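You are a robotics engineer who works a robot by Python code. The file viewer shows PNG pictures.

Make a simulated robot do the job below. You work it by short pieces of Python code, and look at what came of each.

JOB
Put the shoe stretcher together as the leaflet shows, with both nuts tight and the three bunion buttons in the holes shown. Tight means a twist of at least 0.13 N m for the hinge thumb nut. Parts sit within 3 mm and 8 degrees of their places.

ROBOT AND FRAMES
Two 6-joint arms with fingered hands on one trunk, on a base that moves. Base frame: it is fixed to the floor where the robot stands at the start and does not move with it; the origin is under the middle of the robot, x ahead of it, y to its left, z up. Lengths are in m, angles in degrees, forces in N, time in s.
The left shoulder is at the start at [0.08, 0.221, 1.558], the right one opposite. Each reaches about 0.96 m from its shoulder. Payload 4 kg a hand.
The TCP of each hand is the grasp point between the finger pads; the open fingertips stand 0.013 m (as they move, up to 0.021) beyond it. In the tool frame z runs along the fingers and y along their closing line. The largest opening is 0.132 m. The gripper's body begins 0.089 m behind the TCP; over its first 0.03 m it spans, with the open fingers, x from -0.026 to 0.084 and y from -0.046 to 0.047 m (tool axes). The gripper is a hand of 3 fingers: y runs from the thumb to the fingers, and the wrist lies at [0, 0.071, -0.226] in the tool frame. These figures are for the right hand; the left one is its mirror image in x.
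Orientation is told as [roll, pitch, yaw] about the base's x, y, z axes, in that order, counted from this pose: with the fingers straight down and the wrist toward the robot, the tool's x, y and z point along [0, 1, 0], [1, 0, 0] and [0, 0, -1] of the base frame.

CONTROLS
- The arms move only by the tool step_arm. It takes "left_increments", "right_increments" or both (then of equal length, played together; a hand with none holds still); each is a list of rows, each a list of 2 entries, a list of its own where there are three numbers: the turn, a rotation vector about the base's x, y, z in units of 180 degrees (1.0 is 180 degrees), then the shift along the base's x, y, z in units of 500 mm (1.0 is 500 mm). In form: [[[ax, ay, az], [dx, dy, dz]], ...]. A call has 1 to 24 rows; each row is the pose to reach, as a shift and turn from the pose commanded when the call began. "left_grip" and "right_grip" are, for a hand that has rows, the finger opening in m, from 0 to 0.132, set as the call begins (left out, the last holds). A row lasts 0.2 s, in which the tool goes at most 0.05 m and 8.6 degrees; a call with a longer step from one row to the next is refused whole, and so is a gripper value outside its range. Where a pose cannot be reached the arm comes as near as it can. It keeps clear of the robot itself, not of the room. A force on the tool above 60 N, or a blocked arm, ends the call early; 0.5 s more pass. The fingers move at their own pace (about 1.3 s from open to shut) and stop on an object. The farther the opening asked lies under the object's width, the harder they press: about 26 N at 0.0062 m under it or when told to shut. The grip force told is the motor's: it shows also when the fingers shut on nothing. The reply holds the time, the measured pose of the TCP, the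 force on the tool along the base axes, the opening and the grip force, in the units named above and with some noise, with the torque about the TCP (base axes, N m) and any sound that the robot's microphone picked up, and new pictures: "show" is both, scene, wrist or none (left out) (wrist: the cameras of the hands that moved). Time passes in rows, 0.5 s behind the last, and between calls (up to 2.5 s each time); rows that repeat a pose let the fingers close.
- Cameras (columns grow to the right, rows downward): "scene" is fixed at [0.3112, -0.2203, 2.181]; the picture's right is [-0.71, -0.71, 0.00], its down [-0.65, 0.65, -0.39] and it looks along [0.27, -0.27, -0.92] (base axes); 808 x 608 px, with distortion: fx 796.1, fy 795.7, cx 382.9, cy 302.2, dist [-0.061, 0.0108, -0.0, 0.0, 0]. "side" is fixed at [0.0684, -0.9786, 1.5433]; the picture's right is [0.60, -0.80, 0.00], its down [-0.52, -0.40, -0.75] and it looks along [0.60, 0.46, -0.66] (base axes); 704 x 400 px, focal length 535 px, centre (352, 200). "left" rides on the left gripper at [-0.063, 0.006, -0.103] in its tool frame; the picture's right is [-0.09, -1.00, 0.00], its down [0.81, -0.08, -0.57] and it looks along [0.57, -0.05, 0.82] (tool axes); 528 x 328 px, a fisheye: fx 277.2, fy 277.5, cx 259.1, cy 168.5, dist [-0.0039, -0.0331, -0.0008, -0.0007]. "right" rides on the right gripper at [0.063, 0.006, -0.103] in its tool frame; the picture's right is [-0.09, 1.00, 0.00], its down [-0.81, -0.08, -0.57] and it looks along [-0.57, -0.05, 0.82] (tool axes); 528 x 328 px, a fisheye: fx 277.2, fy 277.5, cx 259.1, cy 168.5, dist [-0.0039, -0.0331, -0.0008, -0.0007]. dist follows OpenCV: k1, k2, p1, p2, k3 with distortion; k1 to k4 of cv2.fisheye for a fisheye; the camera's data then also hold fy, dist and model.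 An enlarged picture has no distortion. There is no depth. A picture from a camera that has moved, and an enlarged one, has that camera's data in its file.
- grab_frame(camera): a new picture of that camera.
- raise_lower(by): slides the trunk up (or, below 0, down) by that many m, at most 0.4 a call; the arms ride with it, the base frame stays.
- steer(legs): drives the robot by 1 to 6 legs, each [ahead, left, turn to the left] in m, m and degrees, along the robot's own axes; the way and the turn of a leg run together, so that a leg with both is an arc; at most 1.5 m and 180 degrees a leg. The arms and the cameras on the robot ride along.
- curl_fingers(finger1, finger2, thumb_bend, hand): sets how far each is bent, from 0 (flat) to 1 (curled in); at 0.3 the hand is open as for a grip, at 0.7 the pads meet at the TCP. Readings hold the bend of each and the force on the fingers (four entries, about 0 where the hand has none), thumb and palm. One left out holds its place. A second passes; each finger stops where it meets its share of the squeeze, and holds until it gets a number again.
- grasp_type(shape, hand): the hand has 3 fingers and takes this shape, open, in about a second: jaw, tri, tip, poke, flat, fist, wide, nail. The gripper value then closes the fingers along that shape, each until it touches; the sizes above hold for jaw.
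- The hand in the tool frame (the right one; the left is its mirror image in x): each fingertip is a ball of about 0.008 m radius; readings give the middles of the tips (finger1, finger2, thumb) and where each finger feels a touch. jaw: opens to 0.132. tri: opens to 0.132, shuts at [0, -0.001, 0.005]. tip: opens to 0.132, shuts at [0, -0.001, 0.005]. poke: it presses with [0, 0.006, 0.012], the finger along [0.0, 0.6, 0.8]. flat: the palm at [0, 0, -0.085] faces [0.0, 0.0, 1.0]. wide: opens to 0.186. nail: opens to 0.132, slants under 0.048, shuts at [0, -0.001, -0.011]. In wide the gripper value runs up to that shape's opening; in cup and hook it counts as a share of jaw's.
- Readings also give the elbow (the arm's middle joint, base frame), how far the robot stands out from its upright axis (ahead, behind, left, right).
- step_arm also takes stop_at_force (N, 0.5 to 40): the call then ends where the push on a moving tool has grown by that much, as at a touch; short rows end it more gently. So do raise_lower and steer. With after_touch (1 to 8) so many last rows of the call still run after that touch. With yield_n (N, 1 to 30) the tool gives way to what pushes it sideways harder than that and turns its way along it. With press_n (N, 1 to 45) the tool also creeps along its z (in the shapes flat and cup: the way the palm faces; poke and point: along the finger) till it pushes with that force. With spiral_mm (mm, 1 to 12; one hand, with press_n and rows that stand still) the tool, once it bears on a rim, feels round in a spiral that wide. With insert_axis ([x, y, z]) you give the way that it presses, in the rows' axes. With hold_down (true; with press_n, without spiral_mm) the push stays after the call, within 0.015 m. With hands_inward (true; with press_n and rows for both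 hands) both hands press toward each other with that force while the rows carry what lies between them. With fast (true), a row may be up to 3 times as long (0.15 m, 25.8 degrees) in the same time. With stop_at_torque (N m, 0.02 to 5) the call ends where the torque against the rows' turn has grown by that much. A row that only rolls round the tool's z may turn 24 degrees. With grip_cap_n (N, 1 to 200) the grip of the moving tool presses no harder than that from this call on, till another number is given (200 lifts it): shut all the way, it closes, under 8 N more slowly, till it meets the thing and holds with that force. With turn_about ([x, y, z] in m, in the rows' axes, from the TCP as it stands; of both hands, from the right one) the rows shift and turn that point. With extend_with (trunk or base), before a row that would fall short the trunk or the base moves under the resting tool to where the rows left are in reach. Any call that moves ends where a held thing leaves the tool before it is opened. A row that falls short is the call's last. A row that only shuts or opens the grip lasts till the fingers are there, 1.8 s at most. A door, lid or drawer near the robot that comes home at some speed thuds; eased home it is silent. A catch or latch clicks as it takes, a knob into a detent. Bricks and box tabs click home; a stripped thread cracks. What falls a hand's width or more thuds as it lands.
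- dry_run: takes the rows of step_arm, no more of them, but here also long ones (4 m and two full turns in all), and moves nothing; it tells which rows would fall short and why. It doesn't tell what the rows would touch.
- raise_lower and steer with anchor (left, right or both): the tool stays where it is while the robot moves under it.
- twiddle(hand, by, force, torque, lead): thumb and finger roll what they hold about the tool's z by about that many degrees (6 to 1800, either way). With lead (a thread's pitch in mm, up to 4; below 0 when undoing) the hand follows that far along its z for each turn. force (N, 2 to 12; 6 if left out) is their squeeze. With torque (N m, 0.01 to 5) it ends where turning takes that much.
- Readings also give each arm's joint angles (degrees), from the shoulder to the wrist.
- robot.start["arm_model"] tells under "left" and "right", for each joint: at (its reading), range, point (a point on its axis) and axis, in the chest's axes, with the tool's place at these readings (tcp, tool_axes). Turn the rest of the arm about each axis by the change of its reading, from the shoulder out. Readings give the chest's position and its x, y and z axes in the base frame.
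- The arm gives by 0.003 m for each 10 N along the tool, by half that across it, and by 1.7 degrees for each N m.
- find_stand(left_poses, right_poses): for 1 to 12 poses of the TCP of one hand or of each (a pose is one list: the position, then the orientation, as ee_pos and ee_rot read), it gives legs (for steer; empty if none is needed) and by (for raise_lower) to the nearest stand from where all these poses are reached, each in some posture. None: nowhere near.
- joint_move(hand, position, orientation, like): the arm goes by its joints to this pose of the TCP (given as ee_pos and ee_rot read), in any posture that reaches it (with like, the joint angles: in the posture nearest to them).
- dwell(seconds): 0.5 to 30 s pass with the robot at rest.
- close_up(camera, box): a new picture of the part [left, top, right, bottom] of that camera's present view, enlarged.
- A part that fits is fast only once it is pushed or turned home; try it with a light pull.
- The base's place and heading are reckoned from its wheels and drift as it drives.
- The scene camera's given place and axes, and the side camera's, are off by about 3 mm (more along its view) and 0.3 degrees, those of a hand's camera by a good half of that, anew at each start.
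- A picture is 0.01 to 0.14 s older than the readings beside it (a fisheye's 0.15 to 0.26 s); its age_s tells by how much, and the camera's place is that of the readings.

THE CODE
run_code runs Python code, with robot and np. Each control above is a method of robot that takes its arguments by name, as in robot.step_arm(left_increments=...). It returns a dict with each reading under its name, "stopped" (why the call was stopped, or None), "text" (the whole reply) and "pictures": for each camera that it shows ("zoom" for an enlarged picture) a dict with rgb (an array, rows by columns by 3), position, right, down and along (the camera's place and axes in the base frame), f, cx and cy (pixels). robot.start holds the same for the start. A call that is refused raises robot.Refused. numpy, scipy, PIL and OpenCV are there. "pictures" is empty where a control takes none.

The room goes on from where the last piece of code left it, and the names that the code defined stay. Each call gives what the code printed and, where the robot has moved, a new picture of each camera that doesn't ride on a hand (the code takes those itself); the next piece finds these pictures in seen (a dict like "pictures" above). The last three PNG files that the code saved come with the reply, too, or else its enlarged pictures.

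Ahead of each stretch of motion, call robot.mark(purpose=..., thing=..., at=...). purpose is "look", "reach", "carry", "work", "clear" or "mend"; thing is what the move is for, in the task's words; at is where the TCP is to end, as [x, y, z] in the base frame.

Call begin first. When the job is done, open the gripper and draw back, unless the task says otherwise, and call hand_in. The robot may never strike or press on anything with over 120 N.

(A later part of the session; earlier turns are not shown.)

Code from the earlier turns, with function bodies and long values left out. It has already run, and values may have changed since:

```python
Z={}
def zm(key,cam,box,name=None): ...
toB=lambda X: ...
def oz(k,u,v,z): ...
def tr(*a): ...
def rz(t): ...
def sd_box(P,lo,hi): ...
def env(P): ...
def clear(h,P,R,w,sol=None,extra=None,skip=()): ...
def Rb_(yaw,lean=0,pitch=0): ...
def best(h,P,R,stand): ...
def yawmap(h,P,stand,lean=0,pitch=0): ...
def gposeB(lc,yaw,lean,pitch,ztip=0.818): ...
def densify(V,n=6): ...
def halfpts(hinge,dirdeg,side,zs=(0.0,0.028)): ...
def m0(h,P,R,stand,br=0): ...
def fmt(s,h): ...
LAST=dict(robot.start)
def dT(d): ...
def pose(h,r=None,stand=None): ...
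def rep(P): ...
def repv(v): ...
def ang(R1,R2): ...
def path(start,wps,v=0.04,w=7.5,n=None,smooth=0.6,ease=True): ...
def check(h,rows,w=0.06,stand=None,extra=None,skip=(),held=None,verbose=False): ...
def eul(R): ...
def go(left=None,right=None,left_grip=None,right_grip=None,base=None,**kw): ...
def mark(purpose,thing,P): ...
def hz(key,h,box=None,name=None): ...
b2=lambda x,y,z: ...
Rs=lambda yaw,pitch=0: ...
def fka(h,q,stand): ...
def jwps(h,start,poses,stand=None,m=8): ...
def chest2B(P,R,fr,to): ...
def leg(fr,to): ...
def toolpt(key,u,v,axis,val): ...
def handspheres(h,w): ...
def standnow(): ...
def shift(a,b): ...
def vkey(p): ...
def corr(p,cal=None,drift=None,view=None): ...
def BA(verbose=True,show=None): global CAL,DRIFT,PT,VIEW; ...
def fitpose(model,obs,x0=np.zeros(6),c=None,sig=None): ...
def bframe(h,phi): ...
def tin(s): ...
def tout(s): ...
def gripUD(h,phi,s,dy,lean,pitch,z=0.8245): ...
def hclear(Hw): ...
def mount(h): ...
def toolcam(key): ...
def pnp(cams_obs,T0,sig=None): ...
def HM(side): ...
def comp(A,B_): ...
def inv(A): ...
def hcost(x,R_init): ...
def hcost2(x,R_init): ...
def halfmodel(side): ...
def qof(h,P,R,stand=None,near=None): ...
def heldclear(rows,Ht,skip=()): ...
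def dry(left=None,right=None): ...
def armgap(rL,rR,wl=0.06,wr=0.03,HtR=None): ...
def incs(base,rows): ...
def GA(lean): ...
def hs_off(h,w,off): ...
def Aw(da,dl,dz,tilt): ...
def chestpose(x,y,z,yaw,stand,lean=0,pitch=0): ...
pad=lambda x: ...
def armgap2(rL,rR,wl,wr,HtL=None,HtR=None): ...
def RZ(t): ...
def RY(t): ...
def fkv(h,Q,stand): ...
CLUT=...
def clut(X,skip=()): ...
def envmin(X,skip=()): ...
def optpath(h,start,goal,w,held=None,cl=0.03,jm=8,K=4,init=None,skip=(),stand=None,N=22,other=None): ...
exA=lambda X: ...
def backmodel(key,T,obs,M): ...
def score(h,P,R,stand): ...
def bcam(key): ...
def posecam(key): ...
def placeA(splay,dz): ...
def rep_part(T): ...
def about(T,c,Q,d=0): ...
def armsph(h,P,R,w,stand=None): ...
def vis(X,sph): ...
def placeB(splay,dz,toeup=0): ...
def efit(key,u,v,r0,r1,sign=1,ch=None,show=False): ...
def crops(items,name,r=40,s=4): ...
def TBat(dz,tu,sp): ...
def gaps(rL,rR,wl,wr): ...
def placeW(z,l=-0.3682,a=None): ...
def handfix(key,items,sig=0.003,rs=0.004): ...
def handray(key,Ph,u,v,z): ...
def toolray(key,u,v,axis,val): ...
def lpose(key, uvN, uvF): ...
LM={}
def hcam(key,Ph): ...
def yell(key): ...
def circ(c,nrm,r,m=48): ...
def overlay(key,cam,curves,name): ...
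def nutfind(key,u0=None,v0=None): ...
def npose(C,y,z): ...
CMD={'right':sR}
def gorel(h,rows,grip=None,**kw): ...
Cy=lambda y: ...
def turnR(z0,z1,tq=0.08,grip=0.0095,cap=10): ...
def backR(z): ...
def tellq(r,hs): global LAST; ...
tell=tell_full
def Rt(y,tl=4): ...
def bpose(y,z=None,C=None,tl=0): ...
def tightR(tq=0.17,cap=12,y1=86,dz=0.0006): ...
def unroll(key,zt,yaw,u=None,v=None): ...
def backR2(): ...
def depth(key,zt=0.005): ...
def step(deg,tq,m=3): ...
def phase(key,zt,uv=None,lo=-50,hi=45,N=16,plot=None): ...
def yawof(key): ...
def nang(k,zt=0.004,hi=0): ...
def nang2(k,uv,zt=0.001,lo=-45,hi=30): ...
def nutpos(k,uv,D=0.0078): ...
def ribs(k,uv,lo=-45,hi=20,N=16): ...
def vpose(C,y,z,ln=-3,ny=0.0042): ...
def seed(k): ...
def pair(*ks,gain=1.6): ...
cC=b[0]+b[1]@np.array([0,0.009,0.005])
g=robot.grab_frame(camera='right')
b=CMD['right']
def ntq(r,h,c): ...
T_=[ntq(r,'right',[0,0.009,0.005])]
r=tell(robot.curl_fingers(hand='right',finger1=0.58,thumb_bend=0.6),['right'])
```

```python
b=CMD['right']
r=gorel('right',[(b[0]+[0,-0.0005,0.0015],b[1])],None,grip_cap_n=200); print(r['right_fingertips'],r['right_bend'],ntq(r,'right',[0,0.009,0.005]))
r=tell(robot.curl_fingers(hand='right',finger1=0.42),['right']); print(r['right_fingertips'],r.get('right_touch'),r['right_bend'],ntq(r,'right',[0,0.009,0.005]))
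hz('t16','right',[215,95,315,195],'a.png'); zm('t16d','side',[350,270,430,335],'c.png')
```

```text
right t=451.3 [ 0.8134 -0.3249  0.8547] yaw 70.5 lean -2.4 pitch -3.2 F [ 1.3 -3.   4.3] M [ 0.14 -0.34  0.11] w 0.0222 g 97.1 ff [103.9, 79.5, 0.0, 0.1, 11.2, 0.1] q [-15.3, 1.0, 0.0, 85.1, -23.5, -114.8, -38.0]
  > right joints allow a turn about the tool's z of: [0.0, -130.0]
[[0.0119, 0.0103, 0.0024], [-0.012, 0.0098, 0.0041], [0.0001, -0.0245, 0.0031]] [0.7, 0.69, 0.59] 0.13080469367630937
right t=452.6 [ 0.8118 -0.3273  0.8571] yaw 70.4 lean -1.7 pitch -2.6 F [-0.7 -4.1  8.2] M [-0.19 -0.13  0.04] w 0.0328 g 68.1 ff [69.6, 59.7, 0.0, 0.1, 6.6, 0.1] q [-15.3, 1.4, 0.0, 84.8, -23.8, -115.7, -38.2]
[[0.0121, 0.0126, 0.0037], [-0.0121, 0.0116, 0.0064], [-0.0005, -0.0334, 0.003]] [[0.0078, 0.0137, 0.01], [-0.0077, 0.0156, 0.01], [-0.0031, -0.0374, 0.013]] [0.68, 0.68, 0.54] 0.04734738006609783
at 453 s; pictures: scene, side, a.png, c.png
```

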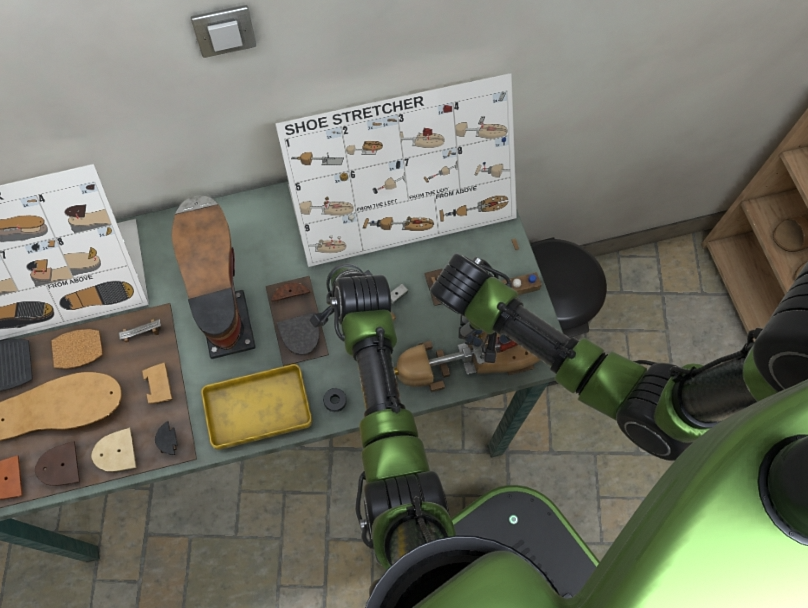

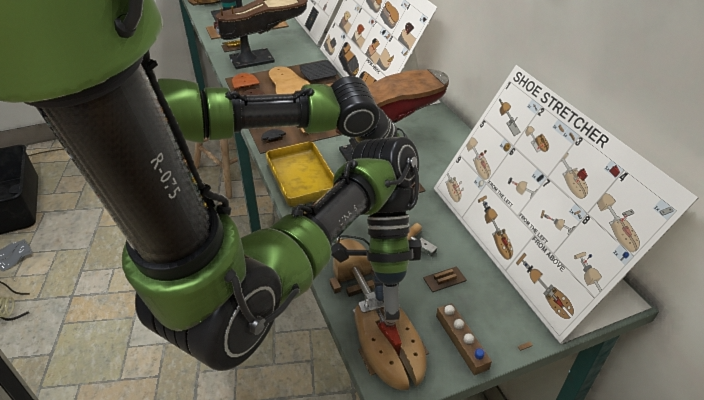

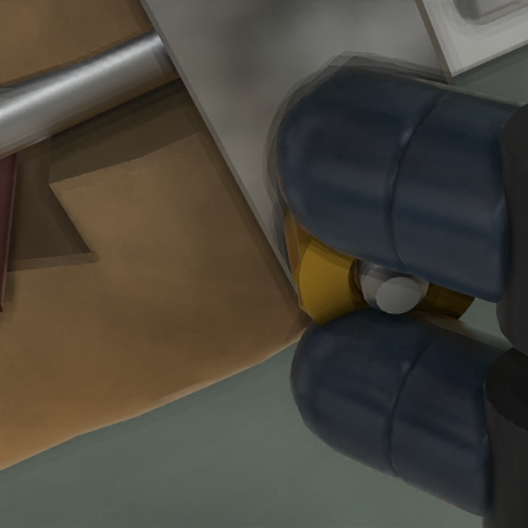

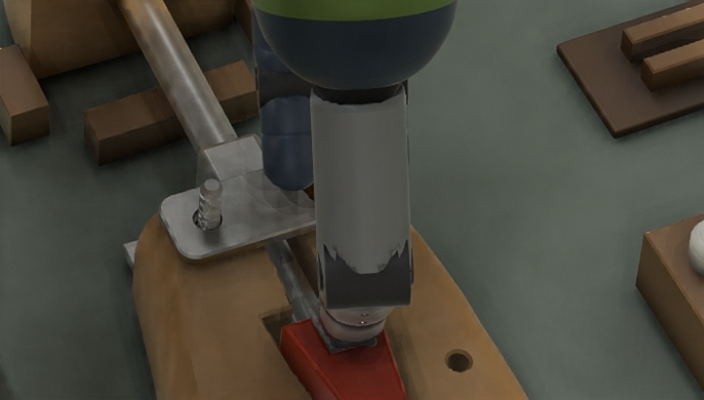

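```python
r=tell(robot.curl_fingers(hand='right',finger1=0.42,finger2=0.55,thumb_bend=0.67),['right']); print(r['right_fingertips'],r.get('right_touch'),r['right_bend'],ntq(r,'right',[0,0.009,0.005]))
hz('t17','right',[215,95,315,195],'a.png'); zm('t17d','side',[350,270,430,335],'c.png')
```

```text
right t=456.4 [ 0.8085 -0.3275  0.8564] yaw 70.2 lean -1.3 pitch -1.7 F [-5.9 -5.4  7. ] M [-0.31  0.35 -0.02] w 0.0328 g 56.0 ff [52.5, 51.7, 0.0, 0.0, 7.9, 0.0] q [-15.4, 1.8, 0.0, 83.8, -23.7, -116.3, -38.4]
[[0.0121, 0.0292, 0.0037], [-0.0121, 0.0295, 0.0049], [0.0001, -0.0173, 0.0042]] [[0.0092, 0.0309, 0.0104], [-0.0081, 0.0324, 0.0115], [-0.0007, -0.0192, 0.0135]] [0.57, 0.58, 0.64] -0.05294625282003633
at 457 s; pictures: scene, side, a.png, c.png
```

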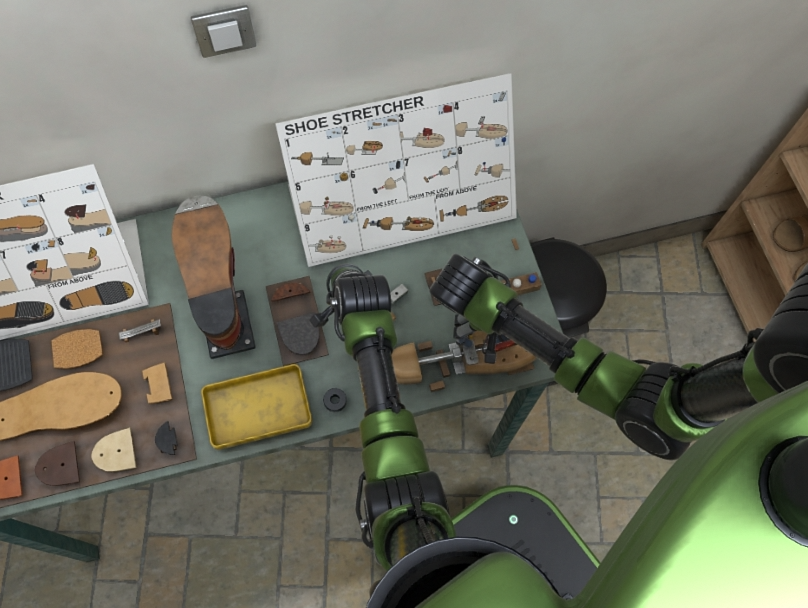

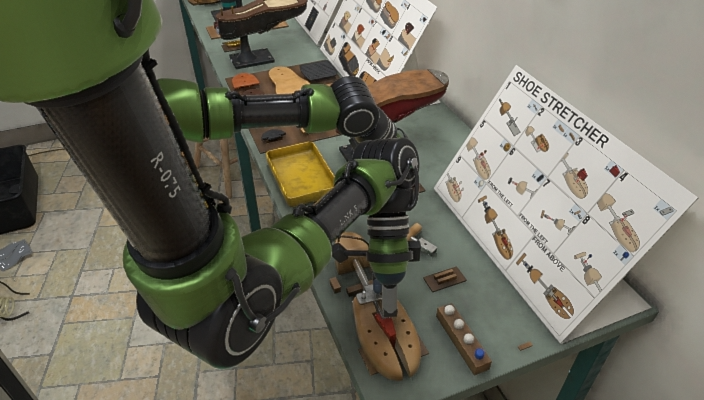

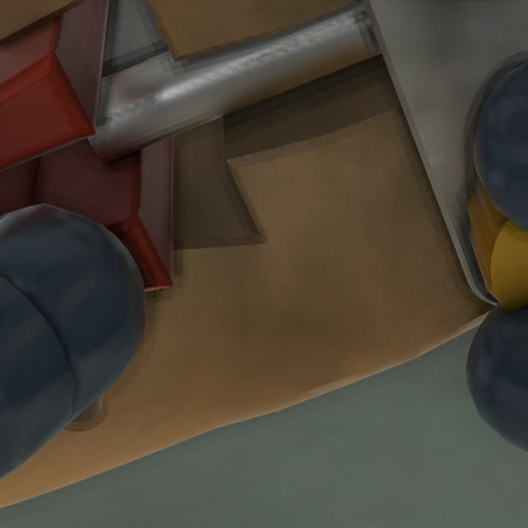

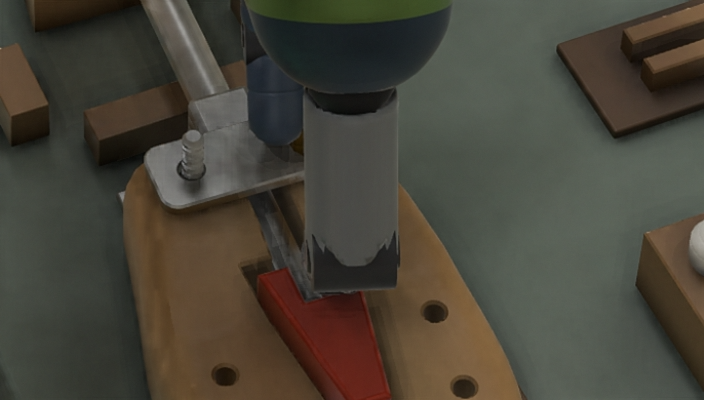

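```python
zm('u0','scene',[370,310,550,410],'a.png'); zm('u1','side',[315,215,455,400],'b.png'); hz('u2','right',None,'c.png')
print([ (k,Z[k]['r']['time']) for k in Z if Z[k].get('cam') in('scene','side') and 'r' in Z[k]][:60])
print([k for k in Z if Z[k].get('cam') in('scene','side')][:200])
```

```text
[]
[]
at 460 s; pictures: a.png, b.png, c.png
```

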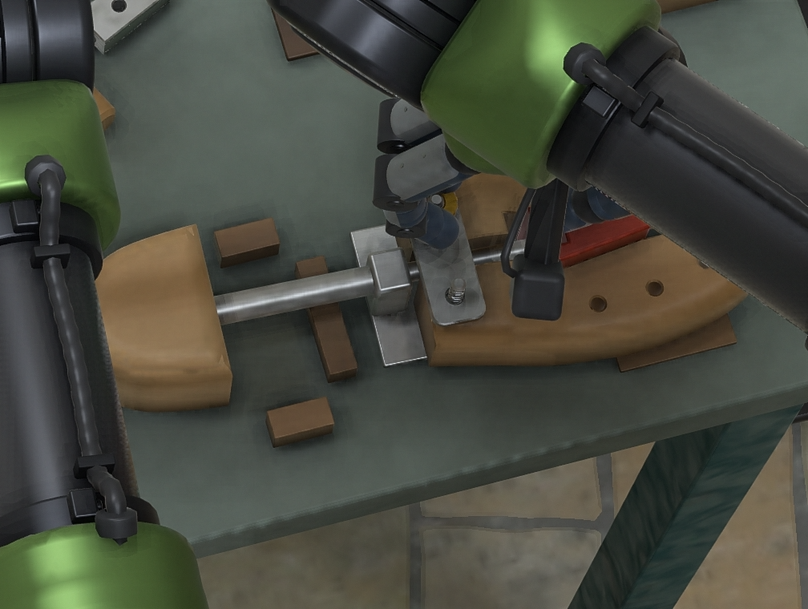

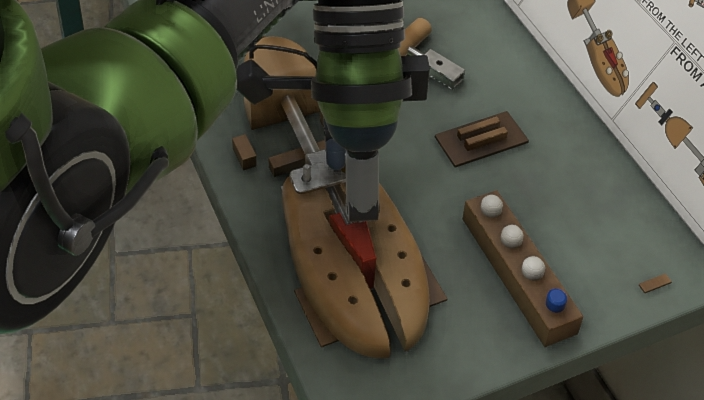

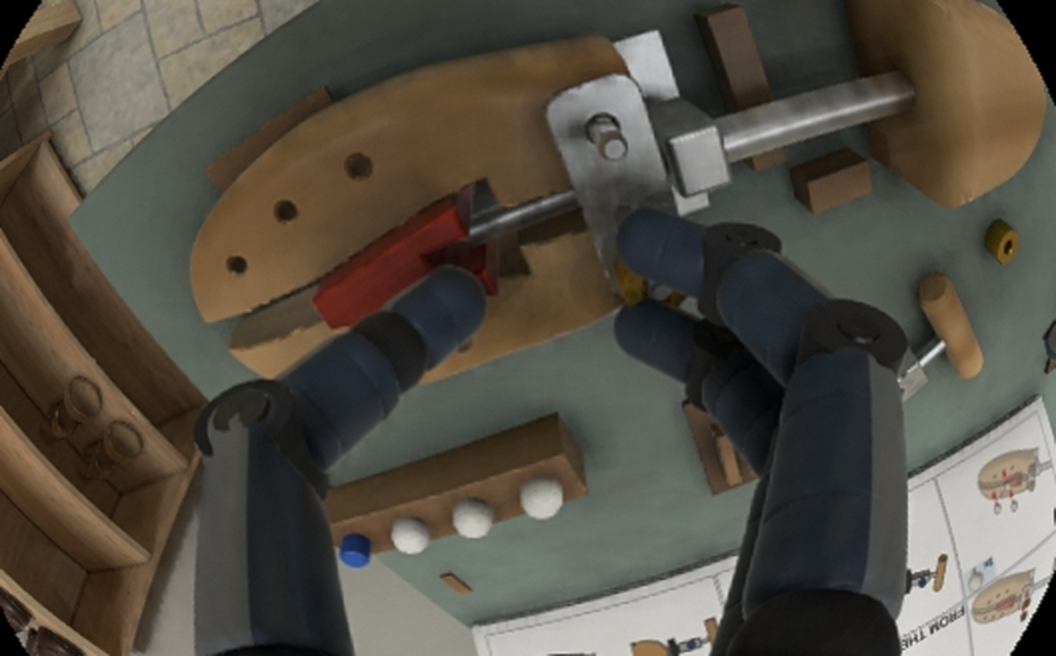

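```python
zm('u3','scene',[380,330,470,400],'a.png'); zm('u4','side',[325,225,400,300],'b.png'); hz('u5','left',None,'c.png')
for nm,u,v,z in [('rod0',218,311,0.8257),('rod1',371,281,0.8257),('SNtip',457,286,0.8557),('plate_near',385,365,0.803),('plate_far',352,232,0.803),('guideF_a',216,230,0.812),('guideF_b',276,219,0.812),('guideN_a',266,410,0.812),('guideN_b',328,397,0.812)]:
    print(nm,oz('u0',u,v,z))
print({k:np.round(v,4) for k,v in LM.items()})
```

```text
rod0 [ 0.8071 -0.2061  0.8257]
rod1 [ 0.8037 -0.2692  0.8257]
SNtip [ 0.7837 -0.2961  0.8557]
plate_near [ 0.7748 -0.2683  0.803 ]
plate_far [ 0.8332 -0.2717  0.803 ]
guideF_a [ 0.8452 -0.2165  0.812 ]
guideF_b [ 0.8436 -0.2416  0.812 ]
guideN_a [ 0.7663 -0.2152  0.812 ]
guideN_b [ 0.7652 -0.2408  0.812 ]
{'pF': array([ 0.8284, -0.3078,  0.803 ]), 'pN': array([ 0.7696, -0.3076,  0.803 ]), 'hF': array([ 0.8165, -0.3361,  0.8382]), 'hN': array([ 0.7815, -0.336 ,  0.8382]), 'A1': array([ 0.8264, -0.3932,  0.8306]), 'A2': array([ 0.8239, -0.4172,  0.8306]), 'A3': array([ 0.8164, -0.44  ,  0.8306]), 'B1': array([ 0.7698, -0.393 ,  0.8306]), 'B2': array([ 0.7718, -0.417 ,  0.8306]), 'B3': array([ 0.7785, -0.4401,  0.8306]), 'pin': array([ 0.9085, -0.455 ,  0.8352]), 'b1': array([ 0.9087, -0.3652,  0.8288]), 'b2': array([ 0.9087, -0.3952,  0.8288]), 'b3': array([ 0.9087, -0.4253,  0.8287]), 'wbR': array([ 0.8117, -0.3673,  0.841 ]), 'wbL': array([ 0.783 , -0.3652,  0.841 ]), 'wsR': array([ 0.8033, -0.3674,  0.841 ]), 'wsL': array([ 0.7938, -0.3669,  0.841 ]), 'wdR': array([ 0.8034, -0.3801,  0.841 ]), 'wdL': array([ 0.7933, -0.3801,  0.841 ]), 'wtR': array([ 0.8026, -0.4131,  0.841 ]), 'wtL': array([ 0.7924, -0.4125,  0.841 ]), 'padF': array([ 0.8486, -0.36  ,  0.8035]), 'padN': array([ 0.7584, -0.3604,  0.8035])}
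at 463 s; pictures: a.png, b.png, c.png
```

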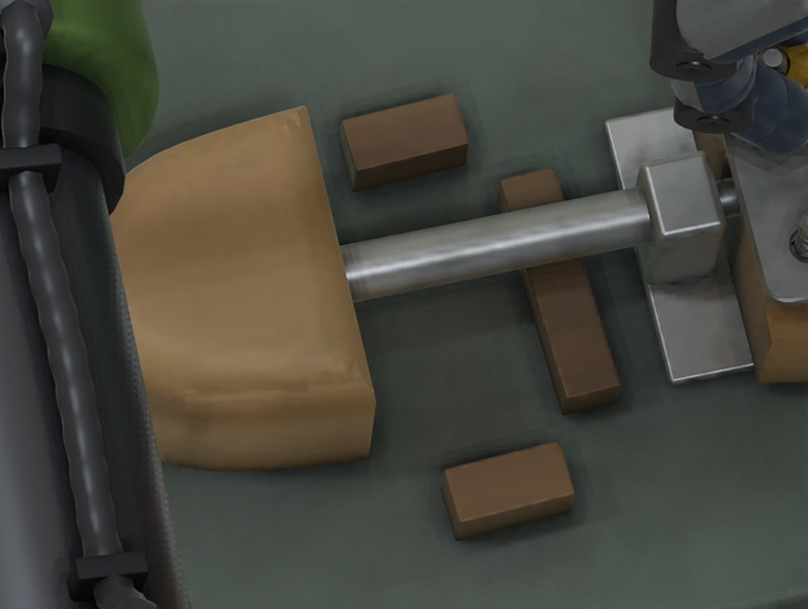

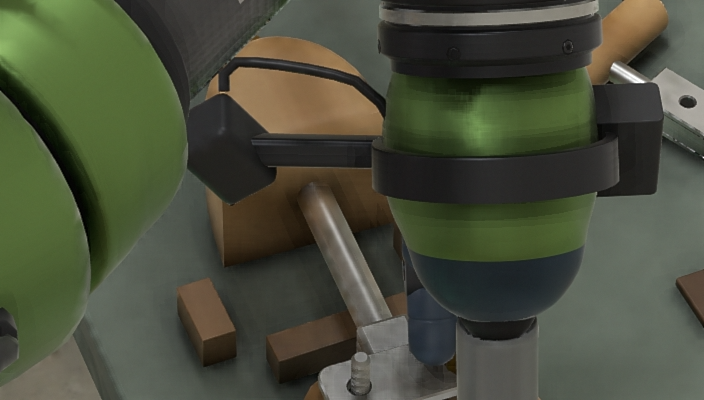

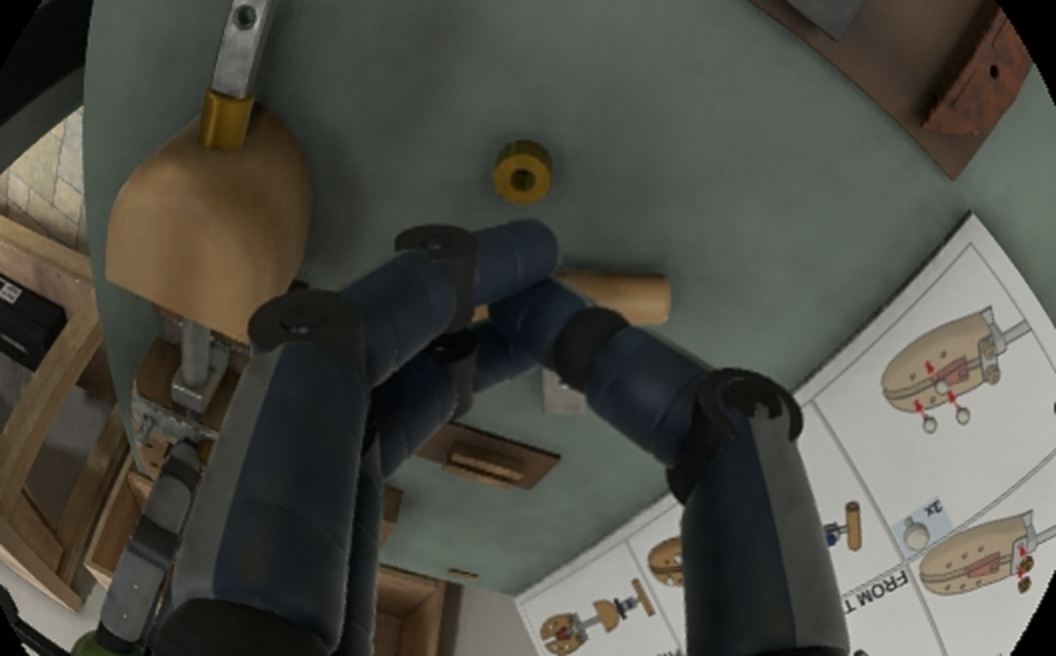

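```python
print('near bottom',tr('u3',370,455,'u4',225,265))
print('near top',tr('u3',375,396,'u4',222,190))
print('guide near top toe/outer',tr('u3',574,486,'u4',202,342),'bottom',tr('u3',572,512,'u4',205,366))
print('guide near top heel/outer',tr('u3',455,512,'u4',178,289),'toe/inner',tr('u3',559,444,'u4',236,332))
print('cross near top',tr('u3',562,400,'u4',267,336),tr('u3',619,387,'u4',281,360))
for z in (0.83,0.835,0.84): print(z,oz('u3',303,106,z),oz('u3',375,396,z))
print('near bottom',oz('u3',370,455,0.8005),oz('u3',270,470,0.8005),oz('u3',165,462,0.8005))
print('far guide',oz('u3',356,191,0.8005),oz('u3',466,165,0.8005))
print('plate',oz('u3',608,119,0.803),oz('u3',674,381,0.803))
for u,v in [(245,17),(228,95),(225,150)]: print(oz('u5',u/2,v/2,0.829))
print(CLUT)
```

```text
near bottom (array([ 0.7754, -0.2028,  0.8019]), [0.0, 0.0])
near top (array([ 0.7758, -0.2025,  0.8394]), [0.62, 0.62])
guide near top toe/outer (array([ 0.7541, -0.2402,  0.8136]), [0.92, 0.92]) bottom (array([ 0.7536, -0.2402,  0.8007]), [0.32, 0.32])
guide near top heel/outer (array([ 0.7551, -0.2151,  0.8124]), [1.06, 1.06]) toe/inner (array([ 0.765 , -0.2399,  0.8126]), [0.23, 0.23])
cross near top (array([ 0.7745, -0.2436,  0.8103]), [0.16, 0.16]) (array([ 0.7743, -0.2556,  0.8115]), [0.55, 0.55])
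0.83 [ 0.8437 -0.2064  0.83  ] [ 0.7792 -0.2037  0.83  ]
0.835 [ 0.842  -0.2057  0.835 ] [ 0.7777 -0.2031  0.835 ]
0.84 [ 0.8403 -0.2051  0.84  ] [ 0.7763 -0.2025  0.84  ]
near bottom [ 0.7758 -0.203   0.8005] [ 0.778  -0.182   0.8005] [ 0.7852 -0.1613  0.8005]
far guide [ 0.8326 -0.2159  0.8005] [ 0.8323 -0.24    0.8005]
plate [ 0.8338 -0.2716  0.803 ] [ 0.7745 -0.2685  0.803 ]
[ 0.8135 -0.1071  0.829 ]
[ 0.8134 -0.1305  0.829 ]
[ 0.8153 -0.148   0.829 ]
{'tray': ([0.742, 0.003, 0.79], [0.868, 0.19, 0.825]), 'matL': ([0.738, 0.215, 0.79], [1.046, 0.6, 0.822]), 'matR': ([0.868, -0.053, 0.79], [1.035, 0.034, 0.82]), 'heel': ([0.765, -0.252, 0.79], [0.833, -0.185, 0.858]), 'rod': ([0.775, -0.38, 0.79], [0.823, -0.135, 0.833]), 'studs': ([0.769, -0.347, 0.79], [0.829, -0.325, 0.856]), 'rack': ([0.895, -0.469, 0.79], [0.924, -0.349, 0.837]), 'link': ([0.913, -0.304, 0.79], [0.984, -0.266, 0.815]), 'handle': ([0.9, -0.226, 0.79], [0.97, -0.145, 0.817]), 'ring': ([0.763, -0.062, 0.79], [0.801, -0.024, 0.813]), 'half': ([0.752, -0.476, 0.79], [0.846, -0.325, 0.842])}
at 463 s; pictures: none, as the robot has not moved
```

```python
ax=np.array([np.sin(np.radians(2.9)),np.cos(np.radians(2.9)),0]); HG=np.array([0.8081,-0.2038,0.8345])+ax*0.018
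for ln in (10,15,22):
    Rg=rz(-2.9)@Rb_(180,ln); s0=pose('left'); up=HG-Rg[:,2]*0.052
    rows=path(s0,[(s0[0]+[-0.015,-0.005,0.02],s0[1]),(up,Rg),(HG,Rg)],v=0.03)
    print(ln,len(rows),gaps(rows,[pose('right')],0.09,0.06)); check('left',rows,0.09,skip=('heel','rod'))
    print(gaps([(HG+[-0.009,-0.04,0],Rb_(180,ln))],[pose('right')],0.09,0.06))
```

```text
10 8 [0.044 0.042 0.043 0.045 0.043 0.047 0.048 0.048]
left 8 rows; margin -2, min elbow 68, max dq 7, clearance (0.02, 'table', 22, 7) end q [ -30.    4.   77.    6.  -40. -174.]
[0.024]
15 8 [0.044 0.046 0.052 0.053 0.052 0.061 0.065 0.065]
left 8 rows; margin -8, min elbow 68, max dq 8, clearance (0.0191, 'table', 22, 7) end q [ -27.    4.   76.   15.  -39. -180.]
[0.035]
22 8 [0.045 0.052 0.065 0.065 0.067 0.073 0.082 0.082]
left 8 rows; margin -6, min elbow 68, max dq 351, clearance (0.0179, 'table', 22, 7) end q [-23.   4.  74.  28. -40. 172.]
[0.048]
at 463 s; pictures: none, as the robot has not moved
```

```python
for yw,ln,pt in [(360,10,0),(360,15,0),(360,15,-10),(186,4,0),(188,8,0),(180,0,0)]:
    Rg=rz(-2.9)@Rb_(yw,ln,pt); s0=pose('left'); up=HG-Rg[:,2]*0.052
    wps=[(s0[0]+[-0.015,0.0,0.03],Rb_(240,10)),(np.array([0.85,-0.15,0.90]),Rb_(300,ln))] if yw>300 else [(s0[0]+[-0.015,-0.005,0.02],s0[1])]
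    rows=path(s0,wps+[(up,Rg),(HG,Rg)],v=0.03)
    print(yw,ln,pt,len(rows),gaps(rows,[pose('right')],0.09,0.06).min(),gaps([(HG+[-0.009,-0.04,0],Rb_(yw,ln,pt))],[pose('right')],0.09,0.06)); check('left',rows,0.09,skip=('heel','rod'))
    check('left',[(HG+[-0.009,-0.04,0],rz(2.9)@Rg)],0.09,skip=('heel','rod'))
```

```text
360 10 0 25 0.01 [-0.01]
left 25 rows; margin -4, min elbow 34, max dq 9, clearance (0.02, 'table', 16, 24) end q [ -28.   33.   34.   11. -106.   -0.]
left 1 rows; margin 9, min elbow 37, max dq 0, clearance (0.02, 'table', 16, 0) end q [ -32.   31.   37.   15. -106.    7.]
360 15 0 25 0.017 [-0.]
left 25 rows; margin -4, min elbow 32, max dq 9, clearance (0.0191, 'table', 16, 24) end q [ -26.   33.   32.   13. -106.   -4.]
left 1 rows; margin 9, min elbow 37, max dq 0, clearance (0.0191, 'table', 16, 0) end q [ -30.   31.   37.   18. -106.    3.]
360 15 -10 25 0.017 [-0.]
left 25 rows; margin -1, min elbow 54, max dq 9, clearance (0.0134, 'table', 28, 24) end q [ -26.   21.   54.   15. -105.   -2.]
left 1 rows; margin 11, min elbow 56, max dq 0, clearance (0.0134, 'table', 28, 0) end q [ -30.   20.   56.   18. -104.    5.]
186 4 0 8 0.023 [0.006]
left 8 rows; margin 13, min elbow 68, max dq 6, clearance (0.0216, 'table', 22, 7) end q [ -34.    4.   77.  -11.  -42. -157.]
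left 1 rows; margin 28, min elbow 76, max dq 0, clearance (0.0216, 'table', 22, 0) end q [ -40.    5.   76.  -19.  -45. -144.]
188 8 0 8 0.034 [0.013]
left 8 rows; margin 13, min elbow 68, max dq 6, clearance (0.021, 'table', 28, 7) end q [ -32.    4.   77.   -6.  -42. -158.]
left 1 rows; margin 28, min elbow 77, max dq 0, clearance (0.021, 'table', 28, 0) end q [ -38.    4.   77.  -15.  -44. -144.]
180 0 0 8 0.013 [0.003]
left 8 rows; margin 8, min elbow 68, max dq 6, clearance (0.022, 'table', 16, 7) end q [ -35.    5.   77.  -11.  -42. -163.]
left 1 rows; margin 22, min elbow 76, max dq 0, clearance (0.022, 'table', 16, 0) end q [ -41.    5.   76.  -19.  -44. -150.]
at 463 s; pictures: none, as the robot has not moved
```

```python
Rg=rz(-2.9)@Rb_(186,9); s0=pose('left'); up=HG-Rg[:,2]*0.05
rows=path(s0,[(s0[0]+[-0.018,-0.008,0.024],s0[1]),(up+[0.004,0,0.002],Rg),(HG-Rg[:,2]*0.03,Rg)],v=0.028)
print(gaps(rows,[pose('right')],0.09,0.06)); check('left',rows,0.09,skip=('heel','rod')); print([np.round(p,3).tolist() for p,_ in rows])
mark('mend','frame',HG); CMD['left']=s0
r=gorel('left',rows,0.088,grip_cap_n=26,stop_at_force=None) if False else gorel('left',rows,0.088,grip_cap_n=26)
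hz('v0','left',None,'a.png'); zm('v1','scene',[360,320,480,410],'b.png'); print(LAST['right_finger forces'],LAST['right_fingertips'])
```

```text
[0.043 0.039 0.037 0.038 0.038 0.039 0.041]
left 7 rows; margin 9, min elbow 68, max dq 6, clearance (0.0507, 'table', 22, 6) end q [ -30.    3.   83.   -2.  -46. -163.]
[[0.896, -0.137, 0.874], [0.88, -0.145, 0.885], [0.86, -0.154, 0.888], [0.839, -0.165, 0.887], [0.821, -0.174, 0.882], [0.812, -0.179, 0.871], [0.809, -0.181, 0.864]]
left t=466.1 [ 0.8092 -0.1785  0.8642] yaw -176.8 lean 8.6 pitch 0.6 F [ 0.  -0.8 -0.5] M [-0.02  0.02  0.01] w 0.0897 g 0.0 ff [0.0, 0.1, 0.0, 0.0, 0.0, 0.0] q [-30.5, 2.1, 0.0, 84.2, -2.1, -46.6, -162.9]
  > left joints allow a turn about the tool's z of: [0.0, -50.0]
[52.6, 50.5, 0.0, 0.1, 7.1, 0.0] [[0.0125, 0.0291, 0.0049], [-0.012, 0.03, 0.0044], [0.0001, -0.0173, 0.0042]]
at 466 s; pictures: scene, side, a.png, b.png
```

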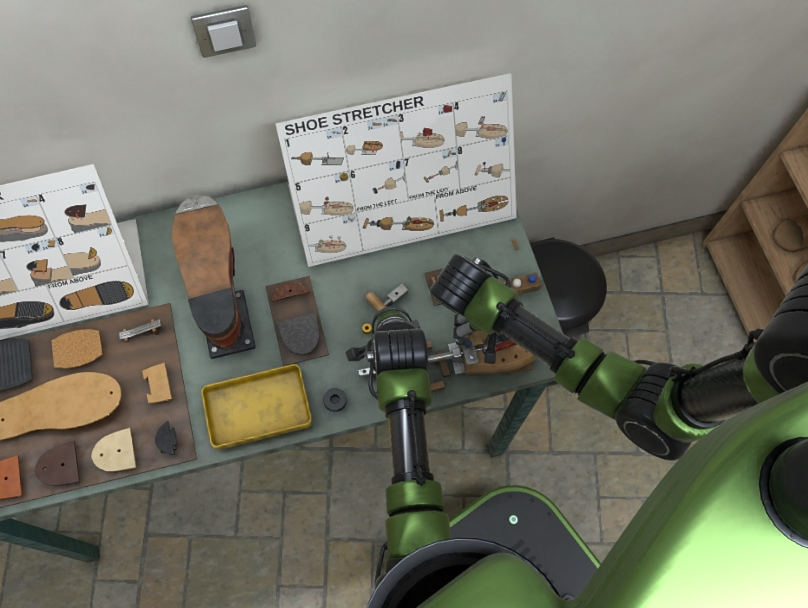

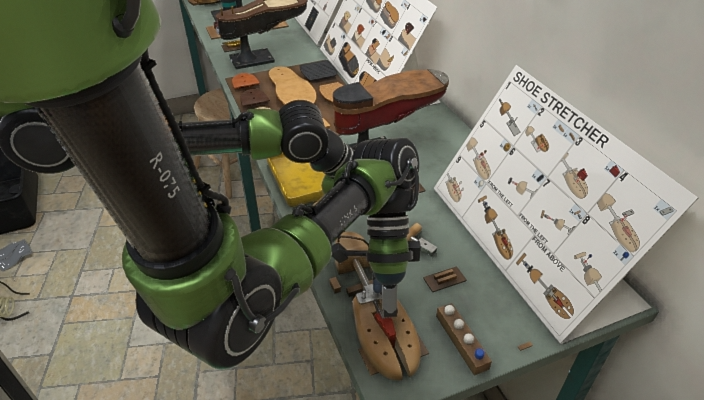

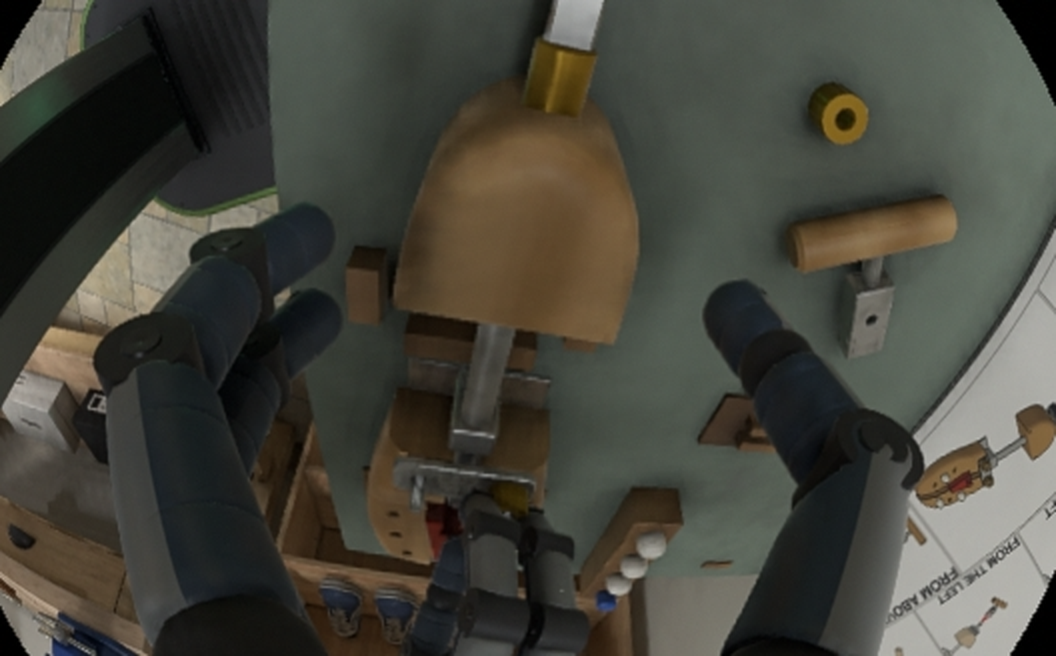

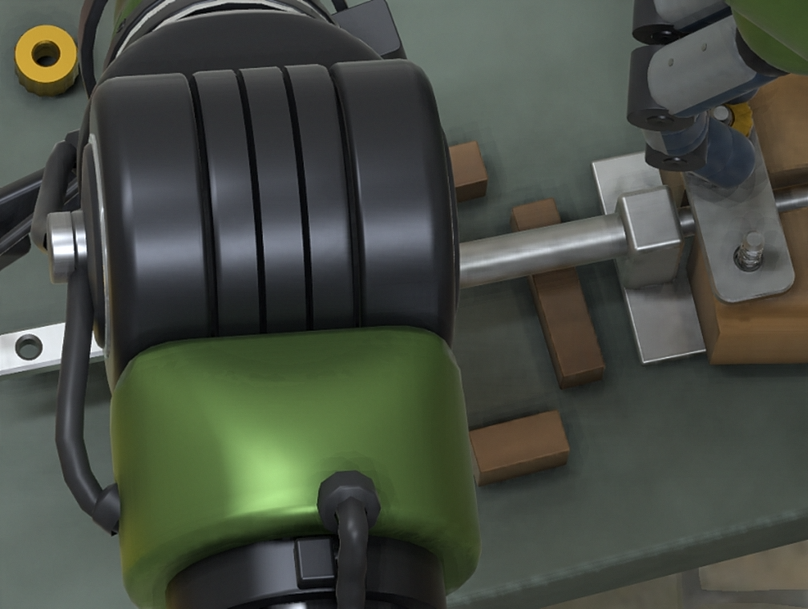

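```python
cn=oz('v0',395/2,305/2,0.8394); cf=oz('v0',615/2,343/2,0.8394); print(cn,cf,(cn+cf)/2)
d=(cn+cf)/2-np.array([0.8081,-0.2038,0.8394]); offL=CMD['left'][0]-pose('left')[0]; print(d*1000,offL*1000)
G=HG+np.clip(d,-0.004,0.004)*[1,1,0]+offL*[1,1,0]; print(G)
r=gorel('left',path(CMD['left'],[(G,Rg)],v=0.012),0.08)
r=gorel('left',[(G,Rg)]*2,0.05); print(r['left_fingertips'],r.get('left_touch'),r['right_finger forces'])
hz('v2','left',None,'a.png'); zm('v3','side',[315,215,455,400],'b.png')
```

```text
[ 0.7766 -0.2049  0.8394] [ 0.8409 -0.2085  0.8394] [ 0.8088 -0.2067  0.8394]
[ 0.6777 -2.9098  0.    ] [ 0.0932 -2.6155 -0.0617]
[ 0.8098 -0.1913  0.8345]
left t=467.4 [ 0.8079 -0.1908  0.8343] yaw -176.8 lean 8.8 pitch 0.6 F [ 0.6  0.8 -1.3] M [0.02 0.01 0.01] w 0.0801 g 0.0 ff [0.0, 0.0, 0.1, 0.0, 0.1, 0.0] q [-32.2, 3.5, 0.0, 77.7, -3.9, -41.6, -160.2]
  > left joints allow a turn about the tool's z of: [0.0, -40.0]
left t=469.0 [ 0.8111 -0.1912  0.8337] yaw -176.3 lean 8.6 pitch 0.5 F [ 4.1 -0.1 -0.7] M [0.05 0.07 0.27] w 0.0521 g 9.1 ff [8.7, 7.4, 0.0, 0.0, 11.0, 0.1] q [-32.3, 3.7, 0.0, 77.4, -4.6, -41.5, -159.3]
  > left joints allow a turn about the tool's z of: [0.0, -40.0]
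[[-0.0119, 0.037, 0.0047], [0.0115, 0.0287, 0.0049], [0.0005, -0.0351, 0.0044]] [[-0.01, 0.0321, 0.0048], [0.0067, 0.0353, -0.0041], [-0.0008, -0.0289, 0.0043]] [54.5, 50.4, 0.0, 0.1, 6.9, 0.0]
at 469 s; pictures: scene, side, a.png, b.png
```

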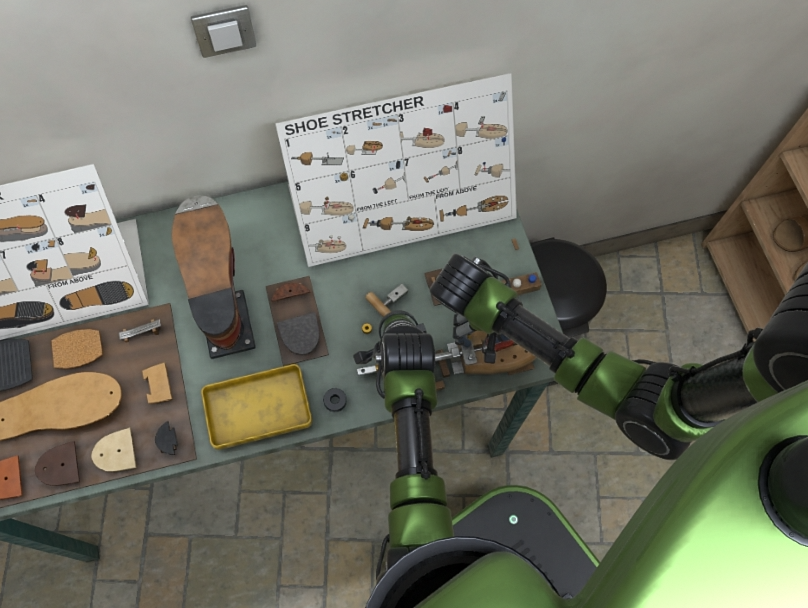

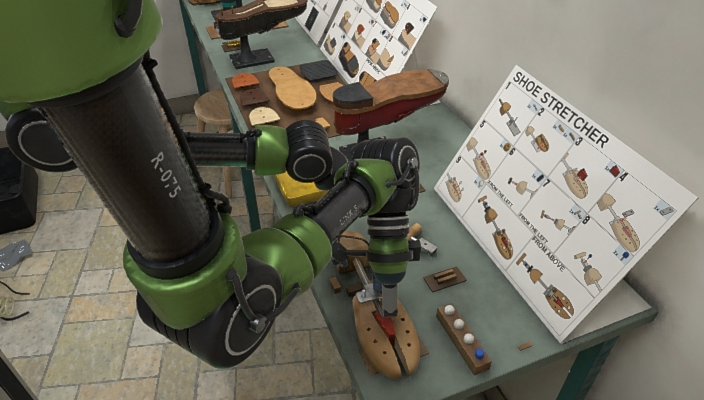

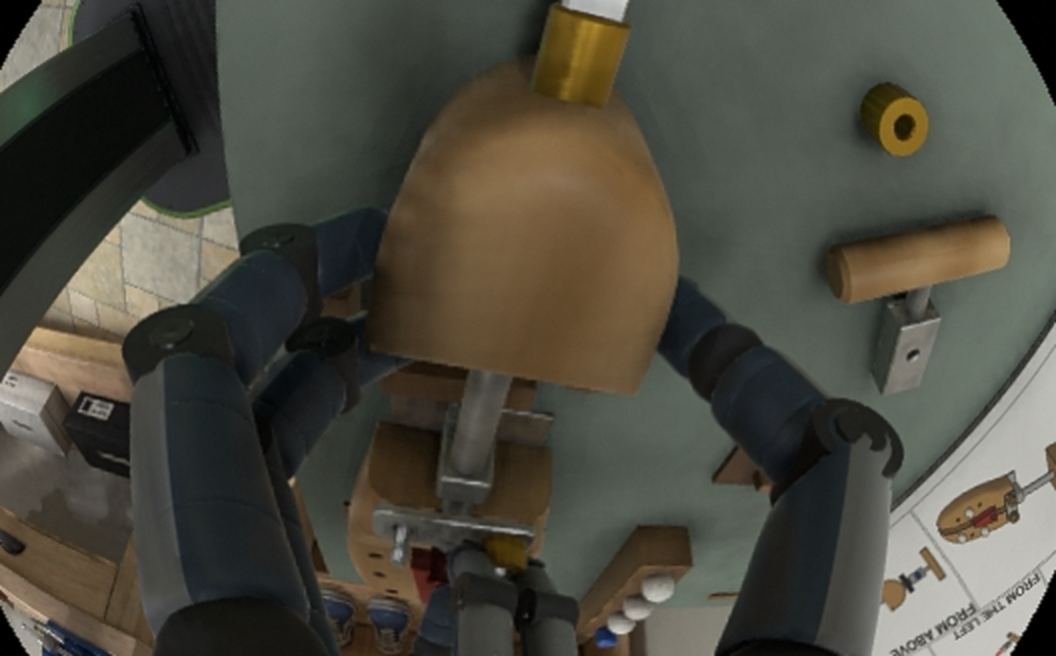

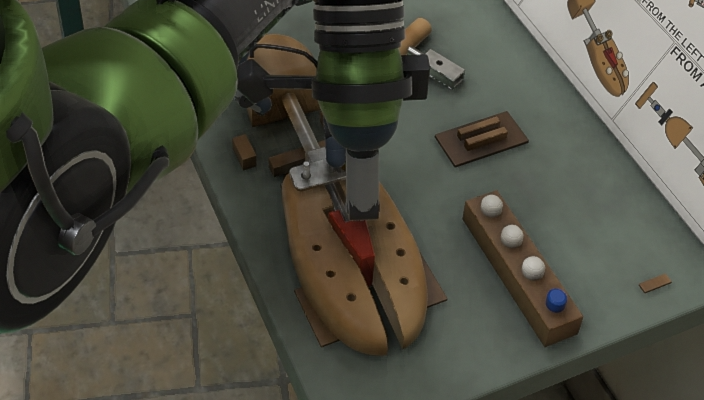

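```python
r=gorel('left',[(G+[0.001,0,0],Rg)],0.046); print(r['left_fingertips'],r['right_finger forces'])
r=tell(robot.curl_fingers(hand='right',finger1=0.36,finger2=0.46,thumb_bend=0.66),['right','left']); print(r['right_fingertips'],r.get('right_touch'),r['right_bend'])
hz('v4','right',None,'a.png'); zm('v5','side',[315,215,455,400],'b.png')
```

```text
left t=469.8 [ 0.8121 -0.19    0.8344] yaw -176.3 lean 8.7 pitch 0.6 F [2.8 0.2 0. ] M [0.09 0.15 0.19] w 0.0494 g 21.2 ff [18.1, 8.8, 0.1, 0.0, 22.6, 0.1] q [-32.3, 3.9, 0.0, 77.2, -4.5, -41.6, -159.3]
  > left joints allow a turn about the tool's z of: [0.0, -40.0]
[[-0.0119, 0.037, 0.0047], [0.0119, 0.0224, 0.0025], [0.0008, -0.0332, 0.0037]] [54.6, 50.1, 0.1, 0.0, 6.7, 0.0]
right t=471.0 [ 0.8076 -0.3284  0.8568] yaw 70.4 lean -1.1 pitch -1.6 F [-10.1 -10.6   9.9] M [-0.36  0.31  0.09] w 0.0378 g 57.5 ff [54.8, 50.5, 0.0, 0.0, 10.6, 0.0] q [-15.4, 1.6, 0.0, 84.0, -24.0, -116.4, -38.7]
left t=471.0 [ 0.8122 -0.188   0.8351] yaw -176.4 lean 8.5 pitch 0.6 F [ 4.   6.2 -0.1] M [0.02 0.1  0.15] w 0.05 g 17.5 ff [14.6, 2.1, 0.0, 0.0, 17.5, 0.0] q [-32.0, 3.9, 0.0, 77.1, -4.2, -41.6, -160.0]
[[0.0123, 0.036, 0.0051], [-0.0124, 0.0368, 0.0053], [0.0001, -0.0155, 0.0037]] [[0.0091, 0.0381, 0.0113], [-0.0076, 0.0392, 0.0113], [0.0042, -0.0172, 0.0134]] [0.53, 0.53, 0.66]
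at 471 s; pictures: scene, side, a.png, b.png
```

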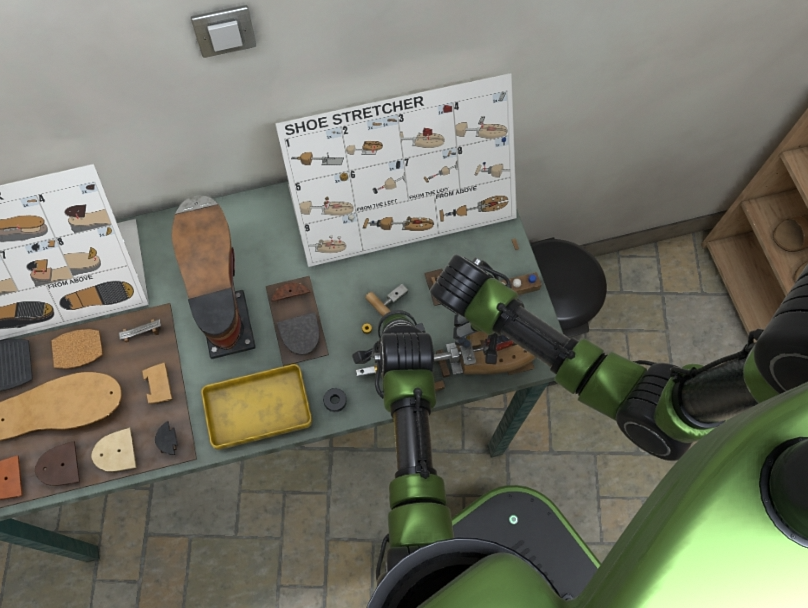

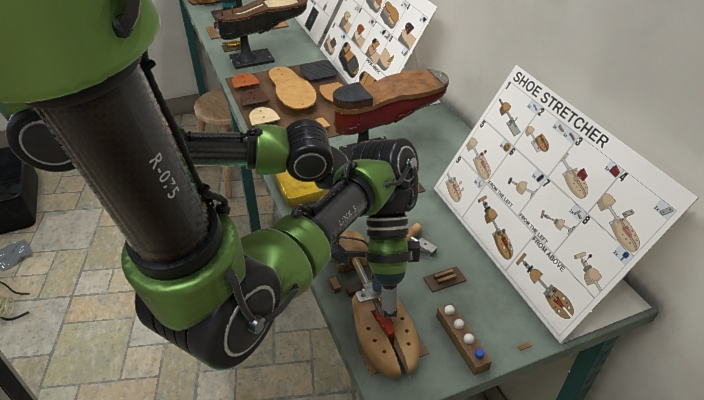

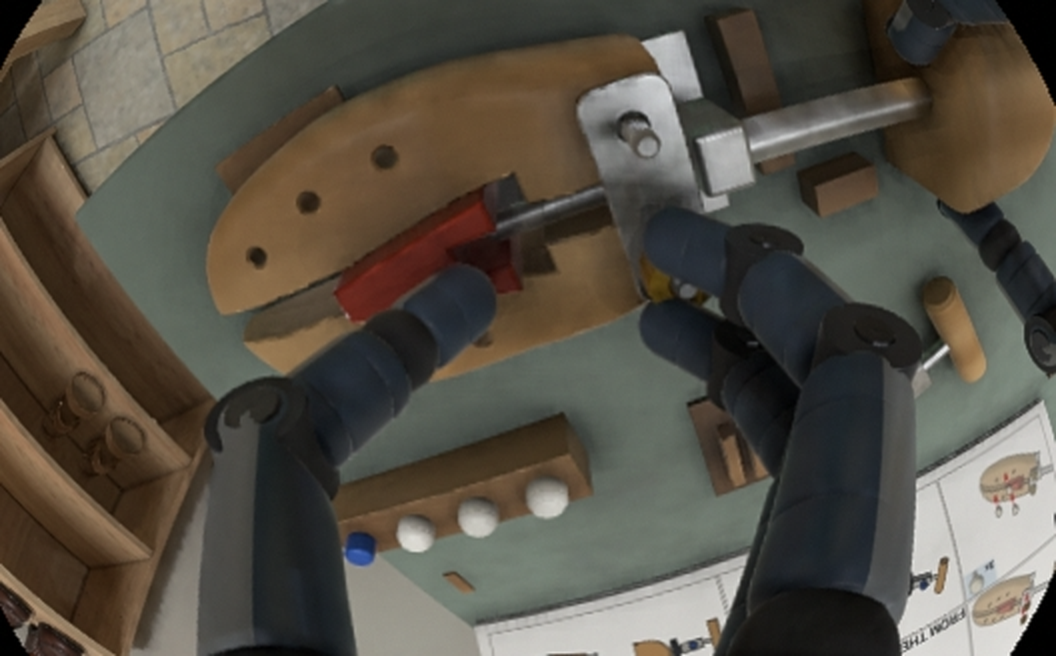

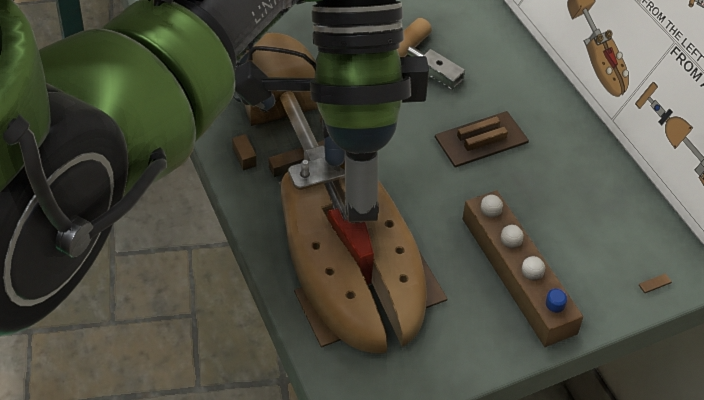

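```python
b=CMD['right']; P,R=pose('right'); print(b[0],eul(b[1]),P,eul(R))
cN=P+R@np.array([0,0.0375,0.008]); print(cN)
rows=[about((P,R),cN,rz(y)) for y in range(5,45,5)]
print(gaps([pose('left')],rows,0.06,0.06)); check('right',rows,0.05,skip=('heel','rod','studs','half'))
mark('mend','hinge thumb nut',rows[5][0])
r=tell(robot.curl_fingers(hand='right',thumb_bend=0.82),['right','left']); print(r['right_fingertips'],r.get('right_touch'),r['right_bend'])
hz('v6','right',None,'a.png'); zm('v7','side',[350,255,430,335],'b.png')
```

```text
[ 0.8137 -0.3256  0.8583] yaw 70.0 lean -1.8 pitch -2.4 [ 0.8076 -0.3284  0.8568] yaw 70.4 lean -1.1 pitch -1.6
[ 0.8204 -0.293   0.8498]
[0.031 0.029 0.028 0.027 0.026 0.026 0.025 0.025]
right 8 rows; margin 1, min elbow 83, max dq 5, clearance (0.0434, 'table', 28, 0) end q [-16.  -0.  86. -37. -96. -74.]
right t=472.0 [ 0.8064 -0.3301  0.855 ] yaw 70.5 lean -1.8 pitch -1.8 F [-10.  -14.3   7.4] M [0.1  0.13 0.1 ] w 0.0207 g 51.7 ff [54.3, 50.2, 0.1, 0.1, 0.0, 0.0] q [-15.1, 1.2, 0.0, 84.5, -23.6, -115.8, -38.8]
left t=472.0 [ 0.8122 -0.1874  0.8351] yaw -176.5 lean 8.5 pitch 0.7 F [2.6 7.1 0.7] M [0.05 0.08 0.13] w 0.0502 g 18.3 ff [14.2, 0.8, 0.0, 0.0, 17.1, 0.0] q [-32.0, 3.9, 0.0, 77.2, -4.2, -41.6, -160.1]
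[[0.0124, 0.0379, 0.0052], [-0.0116, 0.0371, 0.0045], [0.0, 0.004, -0.0023]] [[0.0079, 0.0385, 0.0121], [-0.0084, 0.0398, 0.011], None] [0.53, 0.53, 0.79]
at 472 s; pictures: scene, side, a.png, b.png
```

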